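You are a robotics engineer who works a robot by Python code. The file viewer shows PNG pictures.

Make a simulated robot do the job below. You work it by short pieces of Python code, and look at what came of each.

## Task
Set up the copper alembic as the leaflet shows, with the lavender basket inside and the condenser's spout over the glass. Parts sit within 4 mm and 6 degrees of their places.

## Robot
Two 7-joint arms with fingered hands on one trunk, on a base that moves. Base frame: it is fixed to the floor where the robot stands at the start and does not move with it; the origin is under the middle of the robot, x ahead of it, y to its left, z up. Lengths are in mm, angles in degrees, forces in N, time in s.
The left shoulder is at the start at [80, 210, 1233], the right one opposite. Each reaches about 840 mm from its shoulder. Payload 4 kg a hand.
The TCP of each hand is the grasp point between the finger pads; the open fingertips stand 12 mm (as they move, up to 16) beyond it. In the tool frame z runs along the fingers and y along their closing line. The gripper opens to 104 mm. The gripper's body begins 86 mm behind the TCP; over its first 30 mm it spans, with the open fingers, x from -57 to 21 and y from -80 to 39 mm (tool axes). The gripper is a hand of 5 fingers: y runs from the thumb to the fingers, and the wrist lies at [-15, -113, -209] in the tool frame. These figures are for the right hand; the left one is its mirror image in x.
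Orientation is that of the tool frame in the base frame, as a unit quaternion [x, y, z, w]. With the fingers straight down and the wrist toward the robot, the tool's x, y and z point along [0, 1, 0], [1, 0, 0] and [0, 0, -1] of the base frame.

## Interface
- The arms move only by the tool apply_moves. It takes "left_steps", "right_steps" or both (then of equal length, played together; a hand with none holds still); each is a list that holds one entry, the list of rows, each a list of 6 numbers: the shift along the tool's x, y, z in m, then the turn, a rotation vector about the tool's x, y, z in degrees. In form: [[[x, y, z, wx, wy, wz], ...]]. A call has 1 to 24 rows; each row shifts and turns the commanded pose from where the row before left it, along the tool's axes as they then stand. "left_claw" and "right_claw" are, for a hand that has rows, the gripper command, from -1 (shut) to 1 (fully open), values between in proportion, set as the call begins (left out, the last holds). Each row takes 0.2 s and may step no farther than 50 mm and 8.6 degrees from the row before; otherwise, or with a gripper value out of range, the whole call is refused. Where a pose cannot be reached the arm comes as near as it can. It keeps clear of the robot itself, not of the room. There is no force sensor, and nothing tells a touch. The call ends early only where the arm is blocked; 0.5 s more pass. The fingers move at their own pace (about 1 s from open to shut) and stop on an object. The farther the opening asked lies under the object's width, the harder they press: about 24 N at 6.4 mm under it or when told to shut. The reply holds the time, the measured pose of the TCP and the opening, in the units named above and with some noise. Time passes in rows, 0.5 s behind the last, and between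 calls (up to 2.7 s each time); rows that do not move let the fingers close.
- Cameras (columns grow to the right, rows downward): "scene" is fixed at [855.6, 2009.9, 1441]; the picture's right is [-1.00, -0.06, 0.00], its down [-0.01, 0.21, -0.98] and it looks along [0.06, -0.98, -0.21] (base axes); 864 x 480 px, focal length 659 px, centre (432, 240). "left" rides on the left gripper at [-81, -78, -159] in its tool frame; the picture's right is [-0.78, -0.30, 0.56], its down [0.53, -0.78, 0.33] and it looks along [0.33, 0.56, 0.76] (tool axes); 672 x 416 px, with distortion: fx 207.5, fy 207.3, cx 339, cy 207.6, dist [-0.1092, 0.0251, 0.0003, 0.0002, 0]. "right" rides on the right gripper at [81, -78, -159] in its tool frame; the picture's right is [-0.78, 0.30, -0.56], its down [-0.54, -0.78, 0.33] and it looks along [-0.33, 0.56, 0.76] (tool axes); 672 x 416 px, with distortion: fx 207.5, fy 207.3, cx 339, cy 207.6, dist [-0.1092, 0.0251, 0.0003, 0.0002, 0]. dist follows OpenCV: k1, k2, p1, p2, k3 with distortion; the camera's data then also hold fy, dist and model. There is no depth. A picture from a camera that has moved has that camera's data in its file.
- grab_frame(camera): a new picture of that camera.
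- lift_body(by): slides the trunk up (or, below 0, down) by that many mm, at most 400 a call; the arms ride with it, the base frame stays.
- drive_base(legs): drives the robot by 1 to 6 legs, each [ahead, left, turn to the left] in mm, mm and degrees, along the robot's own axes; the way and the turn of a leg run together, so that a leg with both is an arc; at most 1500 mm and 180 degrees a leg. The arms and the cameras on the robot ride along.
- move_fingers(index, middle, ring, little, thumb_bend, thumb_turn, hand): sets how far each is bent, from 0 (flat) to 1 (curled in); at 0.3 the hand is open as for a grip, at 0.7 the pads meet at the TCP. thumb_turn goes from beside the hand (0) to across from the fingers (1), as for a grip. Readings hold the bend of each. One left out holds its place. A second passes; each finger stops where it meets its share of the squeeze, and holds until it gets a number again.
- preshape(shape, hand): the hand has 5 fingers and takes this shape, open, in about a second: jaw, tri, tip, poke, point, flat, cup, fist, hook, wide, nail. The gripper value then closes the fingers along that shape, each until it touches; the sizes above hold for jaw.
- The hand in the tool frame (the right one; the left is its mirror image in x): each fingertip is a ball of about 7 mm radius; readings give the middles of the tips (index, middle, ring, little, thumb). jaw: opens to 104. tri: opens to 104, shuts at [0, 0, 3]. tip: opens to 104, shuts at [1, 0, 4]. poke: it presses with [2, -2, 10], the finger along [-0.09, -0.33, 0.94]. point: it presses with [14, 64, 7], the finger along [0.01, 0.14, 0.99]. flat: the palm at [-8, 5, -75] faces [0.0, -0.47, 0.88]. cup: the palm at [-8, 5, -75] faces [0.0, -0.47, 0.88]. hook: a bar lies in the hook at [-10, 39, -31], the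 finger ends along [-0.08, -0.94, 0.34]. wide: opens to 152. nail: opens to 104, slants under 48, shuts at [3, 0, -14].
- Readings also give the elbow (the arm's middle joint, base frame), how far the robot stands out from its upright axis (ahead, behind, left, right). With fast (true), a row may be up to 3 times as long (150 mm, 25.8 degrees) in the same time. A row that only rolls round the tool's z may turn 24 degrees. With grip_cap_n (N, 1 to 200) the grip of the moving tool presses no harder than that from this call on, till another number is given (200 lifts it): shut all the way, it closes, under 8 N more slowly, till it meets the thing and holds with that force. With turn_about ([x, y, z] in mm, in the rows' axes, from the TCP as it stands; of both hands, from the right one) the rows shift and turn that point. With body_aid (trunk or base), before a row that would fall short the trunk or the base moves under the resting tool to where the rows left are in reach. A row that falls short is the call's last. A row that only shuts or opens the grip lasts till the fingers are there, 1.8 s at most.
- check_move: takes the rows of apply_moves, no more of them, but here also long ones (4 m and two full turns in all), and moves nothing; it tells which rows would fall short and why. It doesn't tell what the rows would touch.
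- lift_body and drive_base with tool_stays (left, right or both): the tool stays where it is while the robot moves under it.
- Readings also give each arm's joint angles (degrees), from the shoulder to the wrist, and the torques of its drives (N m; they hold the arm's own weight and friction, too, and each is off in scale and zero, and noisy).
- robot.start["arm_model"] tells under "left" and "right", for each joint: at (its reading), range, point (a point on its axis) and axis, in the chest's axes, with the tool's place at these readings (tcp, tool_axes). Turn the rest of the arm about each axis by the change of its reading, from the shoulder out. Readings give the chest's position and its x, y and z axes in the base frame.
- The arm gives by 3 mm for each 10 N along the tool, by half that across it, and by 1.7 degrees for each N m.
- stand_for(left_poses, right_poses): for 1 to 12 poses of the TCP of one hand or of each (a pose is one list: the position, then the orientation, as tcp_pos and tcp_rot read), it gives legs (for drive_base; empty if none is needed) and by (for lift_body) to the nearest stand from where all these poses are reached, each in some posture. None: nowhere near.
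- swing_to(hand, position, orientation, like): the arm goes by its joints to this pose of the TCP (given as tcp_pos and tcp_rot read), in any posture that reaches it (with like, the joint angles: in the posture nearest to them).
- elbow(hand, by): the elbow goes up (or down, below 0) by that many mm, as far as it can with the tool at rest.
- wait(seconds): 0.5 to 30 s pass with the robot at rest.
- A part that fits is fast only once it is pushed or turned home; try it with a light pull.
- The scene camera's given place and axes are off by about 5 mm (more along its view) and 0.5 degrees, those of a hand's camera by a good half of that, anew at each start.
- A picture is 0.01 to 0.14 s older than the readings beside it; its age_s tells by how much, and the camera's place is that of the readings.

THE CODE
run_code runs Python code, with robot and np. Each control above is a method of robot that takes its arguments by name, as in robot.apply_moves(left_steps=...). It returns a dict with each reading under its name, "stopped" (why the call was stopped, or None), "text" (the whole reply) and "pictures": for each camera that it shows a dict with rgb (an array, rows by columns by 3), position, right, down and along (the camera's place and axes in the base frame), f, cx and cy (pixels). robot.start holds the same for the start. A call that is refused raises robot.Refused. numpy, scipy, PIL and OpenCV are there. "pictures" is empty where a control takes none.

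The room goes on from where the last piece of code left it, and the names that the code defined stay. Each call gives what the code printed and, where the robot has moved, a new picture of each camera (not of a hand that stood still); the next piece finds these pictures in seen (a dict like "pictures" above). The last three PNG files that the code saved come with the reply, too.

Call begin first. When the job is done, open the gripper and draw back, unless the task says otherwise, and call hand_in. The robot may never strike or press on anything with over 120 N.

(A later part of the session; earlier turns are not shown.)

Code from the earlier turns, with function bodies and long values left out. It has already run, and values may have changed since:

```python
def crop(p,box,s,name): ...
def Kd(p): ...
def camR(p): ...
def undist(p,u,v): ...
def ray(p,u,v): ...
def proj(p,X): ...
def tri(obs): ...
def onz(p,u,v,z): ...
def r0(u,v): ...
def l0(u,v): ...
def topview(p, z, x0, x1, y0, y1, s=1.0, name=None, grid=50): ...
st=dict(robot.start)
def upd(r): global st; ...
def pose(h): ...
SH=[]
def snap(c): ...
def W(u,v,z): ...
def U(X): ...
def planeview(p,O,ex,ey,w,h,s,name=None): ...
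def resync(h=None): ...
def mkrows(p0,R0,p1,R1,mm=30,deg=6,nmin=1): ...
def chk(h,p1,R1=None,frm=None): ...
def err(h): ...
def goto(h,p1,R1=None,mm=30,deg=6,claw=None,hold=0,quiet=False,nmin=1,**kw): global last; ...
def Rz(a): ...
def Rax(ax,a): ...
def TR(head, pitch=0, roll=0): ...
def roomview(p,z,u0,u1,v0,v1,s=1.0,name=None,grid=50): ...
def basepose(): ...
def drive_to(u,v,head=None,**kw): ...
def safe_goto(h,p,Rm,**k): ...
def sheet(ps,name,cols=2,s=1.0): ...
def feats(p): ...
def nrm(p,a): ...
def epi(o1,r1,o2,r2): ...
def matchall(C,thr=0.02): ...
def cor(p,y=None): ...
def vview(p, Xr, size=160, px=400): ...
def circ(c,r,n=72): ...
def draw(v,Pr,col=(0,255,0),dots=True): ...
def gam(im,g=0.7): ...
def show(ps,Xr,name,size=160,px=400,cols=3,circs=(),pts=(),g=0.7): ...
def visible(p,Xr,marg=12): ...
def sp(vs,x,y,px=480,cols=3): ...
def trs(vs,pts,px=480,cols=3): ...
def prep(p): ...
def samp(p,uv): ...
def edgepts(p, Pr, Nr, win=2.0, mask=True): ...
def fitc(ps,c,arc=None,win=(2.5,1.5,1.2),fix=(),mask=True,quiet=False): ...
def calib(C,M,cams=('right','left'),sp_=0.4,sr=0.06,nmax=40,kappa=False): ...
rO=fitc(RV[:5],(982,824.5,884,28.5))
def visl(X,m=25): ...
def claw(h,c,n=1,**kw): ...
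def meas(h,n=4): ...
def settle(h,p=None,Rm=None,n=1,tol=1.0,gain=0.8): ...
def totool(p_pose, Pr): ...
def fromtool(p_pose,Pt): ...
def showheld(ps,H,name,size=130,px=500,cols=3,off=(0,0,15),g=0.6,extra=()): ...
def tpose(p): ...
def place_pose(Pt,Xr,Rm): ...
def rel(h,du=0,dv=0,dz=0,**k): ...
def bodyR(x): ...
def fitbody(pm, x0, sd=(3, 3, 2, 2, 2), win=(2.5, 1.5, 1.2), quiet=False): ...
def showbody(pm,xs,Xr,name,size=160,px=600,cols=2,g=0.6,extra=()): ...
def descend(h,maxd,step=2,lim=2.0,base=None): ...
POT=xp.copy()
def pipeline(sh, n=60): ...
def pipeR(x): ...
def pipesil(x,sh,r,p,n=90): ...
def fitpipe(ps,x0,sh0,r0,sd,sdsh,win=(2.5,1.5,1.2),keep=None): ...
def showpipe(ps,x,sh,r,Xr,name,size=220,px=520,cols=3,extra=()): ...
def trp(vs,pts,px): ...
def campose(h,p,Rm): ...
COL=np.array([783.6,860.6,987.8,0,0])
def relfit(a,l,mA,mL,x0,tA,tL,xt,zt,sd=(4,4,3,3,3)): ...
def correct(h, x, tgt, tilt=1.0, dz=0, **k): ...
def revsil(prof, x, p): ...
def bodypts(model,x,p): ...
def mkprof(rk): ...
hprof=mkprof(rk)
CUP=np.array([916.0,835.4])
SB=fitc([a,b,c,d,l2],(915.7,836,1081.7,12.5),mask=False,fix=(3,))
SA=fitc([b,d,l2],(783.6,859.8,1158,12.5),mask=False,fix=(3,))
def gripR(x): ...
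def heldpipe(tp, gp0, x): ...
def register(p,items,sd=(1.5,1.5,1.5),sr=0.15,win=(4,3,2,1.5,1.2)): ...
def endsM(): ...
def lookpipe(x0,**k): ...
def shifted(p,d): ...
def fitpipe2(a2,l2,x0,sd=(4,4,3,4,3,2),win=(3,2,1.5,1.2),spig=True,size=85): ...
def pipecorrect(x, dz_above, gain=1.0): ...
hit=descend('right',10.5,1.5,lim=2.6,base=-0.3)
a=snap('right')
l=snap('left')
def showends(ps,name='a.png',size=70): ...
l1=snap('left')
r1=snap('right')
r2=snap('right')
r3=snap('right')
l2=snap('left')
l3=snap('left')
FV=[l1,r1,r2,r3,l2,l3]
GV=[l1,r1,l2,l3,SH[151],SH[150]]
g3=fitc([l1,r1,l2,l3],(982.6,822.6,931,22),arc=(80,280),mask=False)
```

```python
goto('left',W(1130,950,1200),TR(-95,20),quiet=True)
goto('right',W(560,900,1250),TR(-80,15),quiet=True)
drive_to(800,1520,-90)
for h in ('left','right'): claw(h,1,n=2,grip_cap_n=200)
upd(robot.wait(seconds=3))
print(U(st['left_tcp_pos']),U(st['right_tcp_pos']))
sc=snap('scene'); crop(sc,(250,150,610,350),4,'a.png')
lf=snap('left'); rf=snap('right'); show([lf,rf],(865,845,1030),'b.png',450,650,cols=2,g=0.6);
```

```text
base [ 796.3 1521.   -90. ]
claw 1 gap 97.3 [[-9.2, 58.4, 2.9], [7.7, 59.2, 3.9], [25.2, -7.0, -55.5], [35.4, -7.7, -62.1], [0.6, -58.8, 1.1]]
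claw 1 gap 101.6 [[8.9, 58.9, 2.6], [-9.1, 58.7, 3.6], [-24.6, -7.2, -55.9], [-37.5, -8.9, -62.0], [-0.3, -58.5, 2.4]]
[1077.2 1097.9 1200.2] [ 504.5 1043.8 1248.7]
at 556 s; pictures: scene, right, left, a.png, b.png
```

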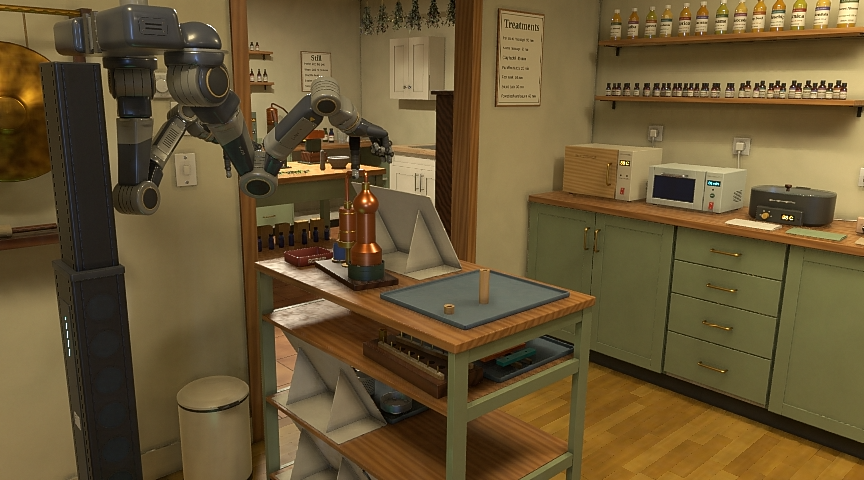

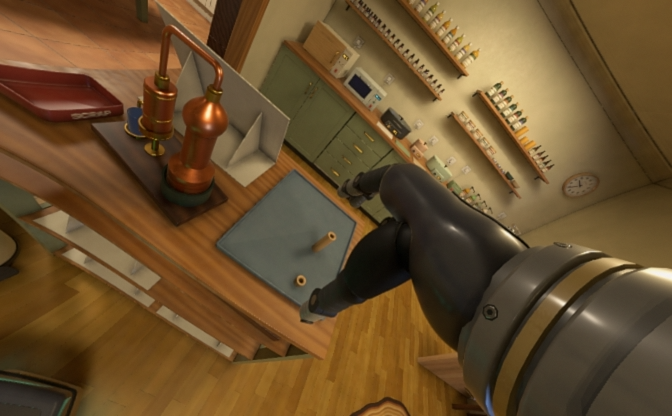

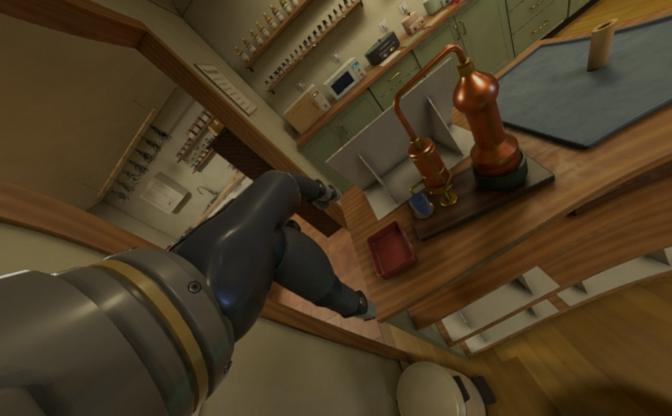

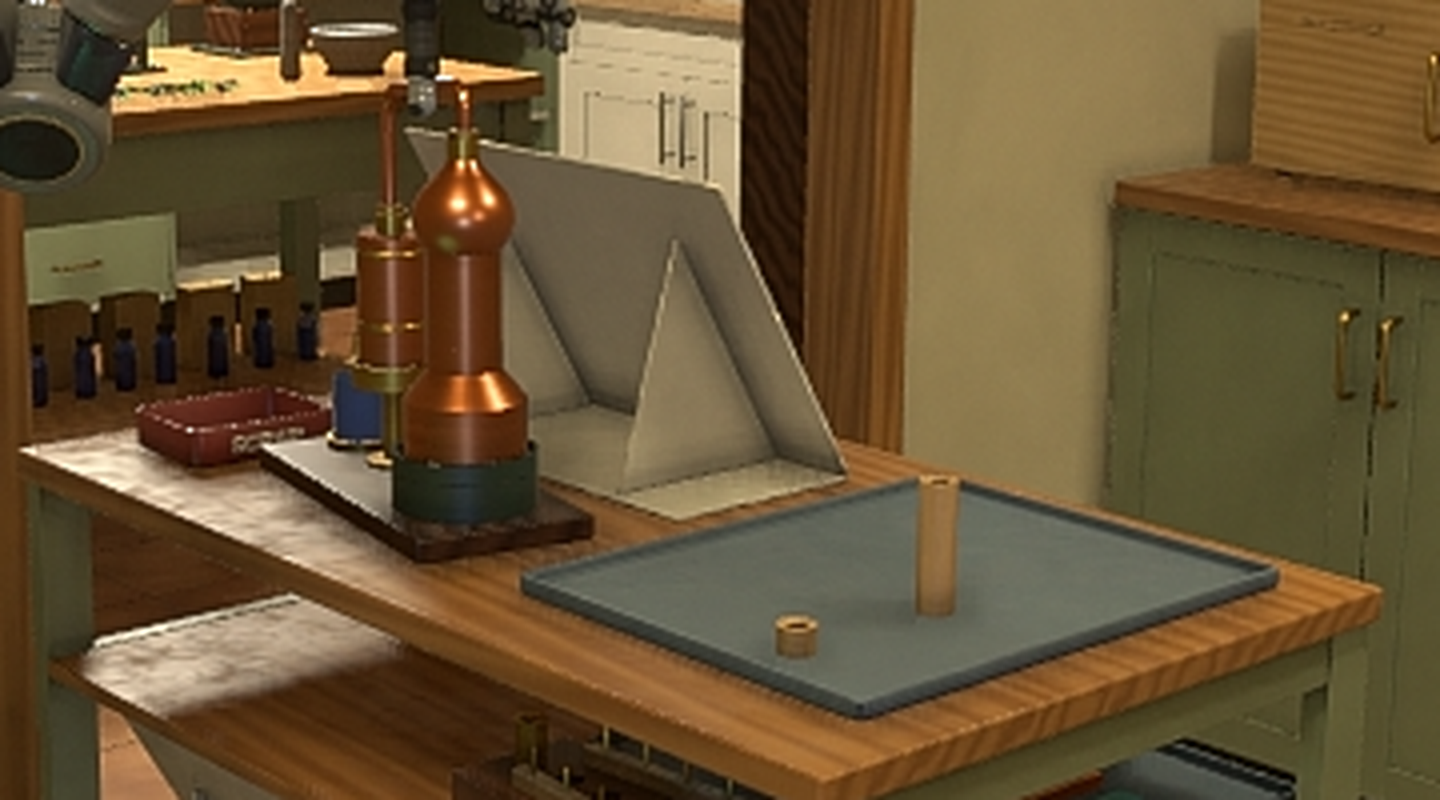

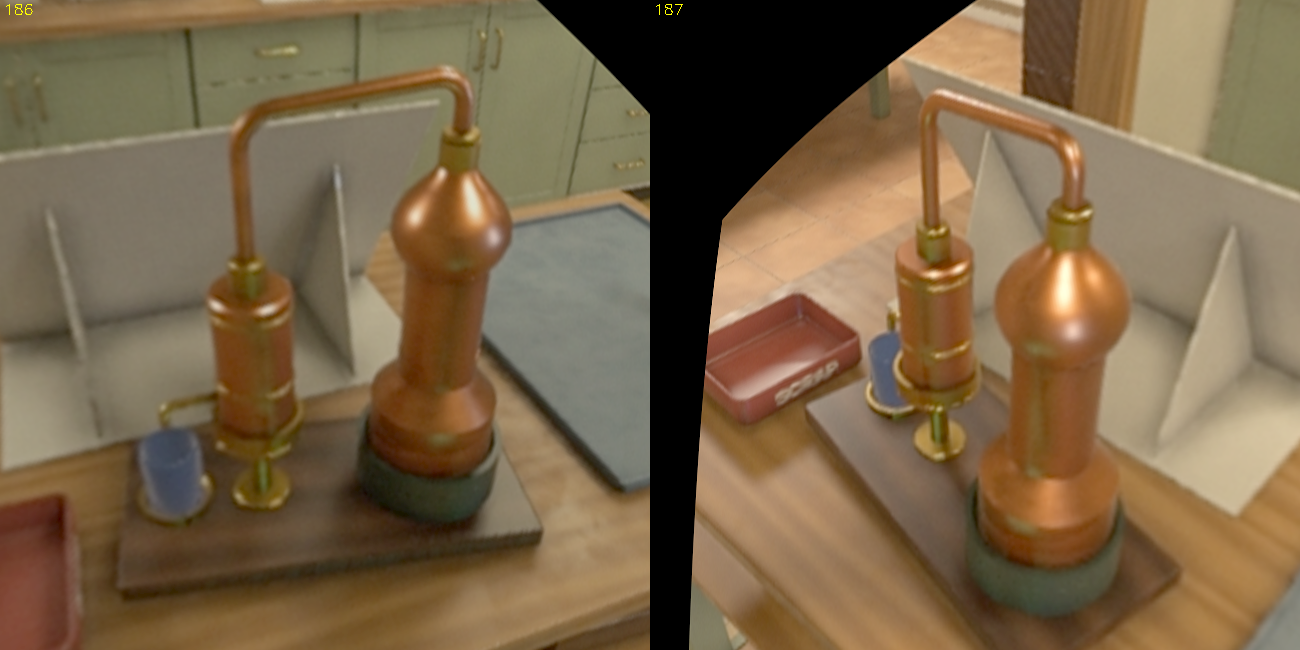

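Request:
hand_in()

```text
Handed in.
```

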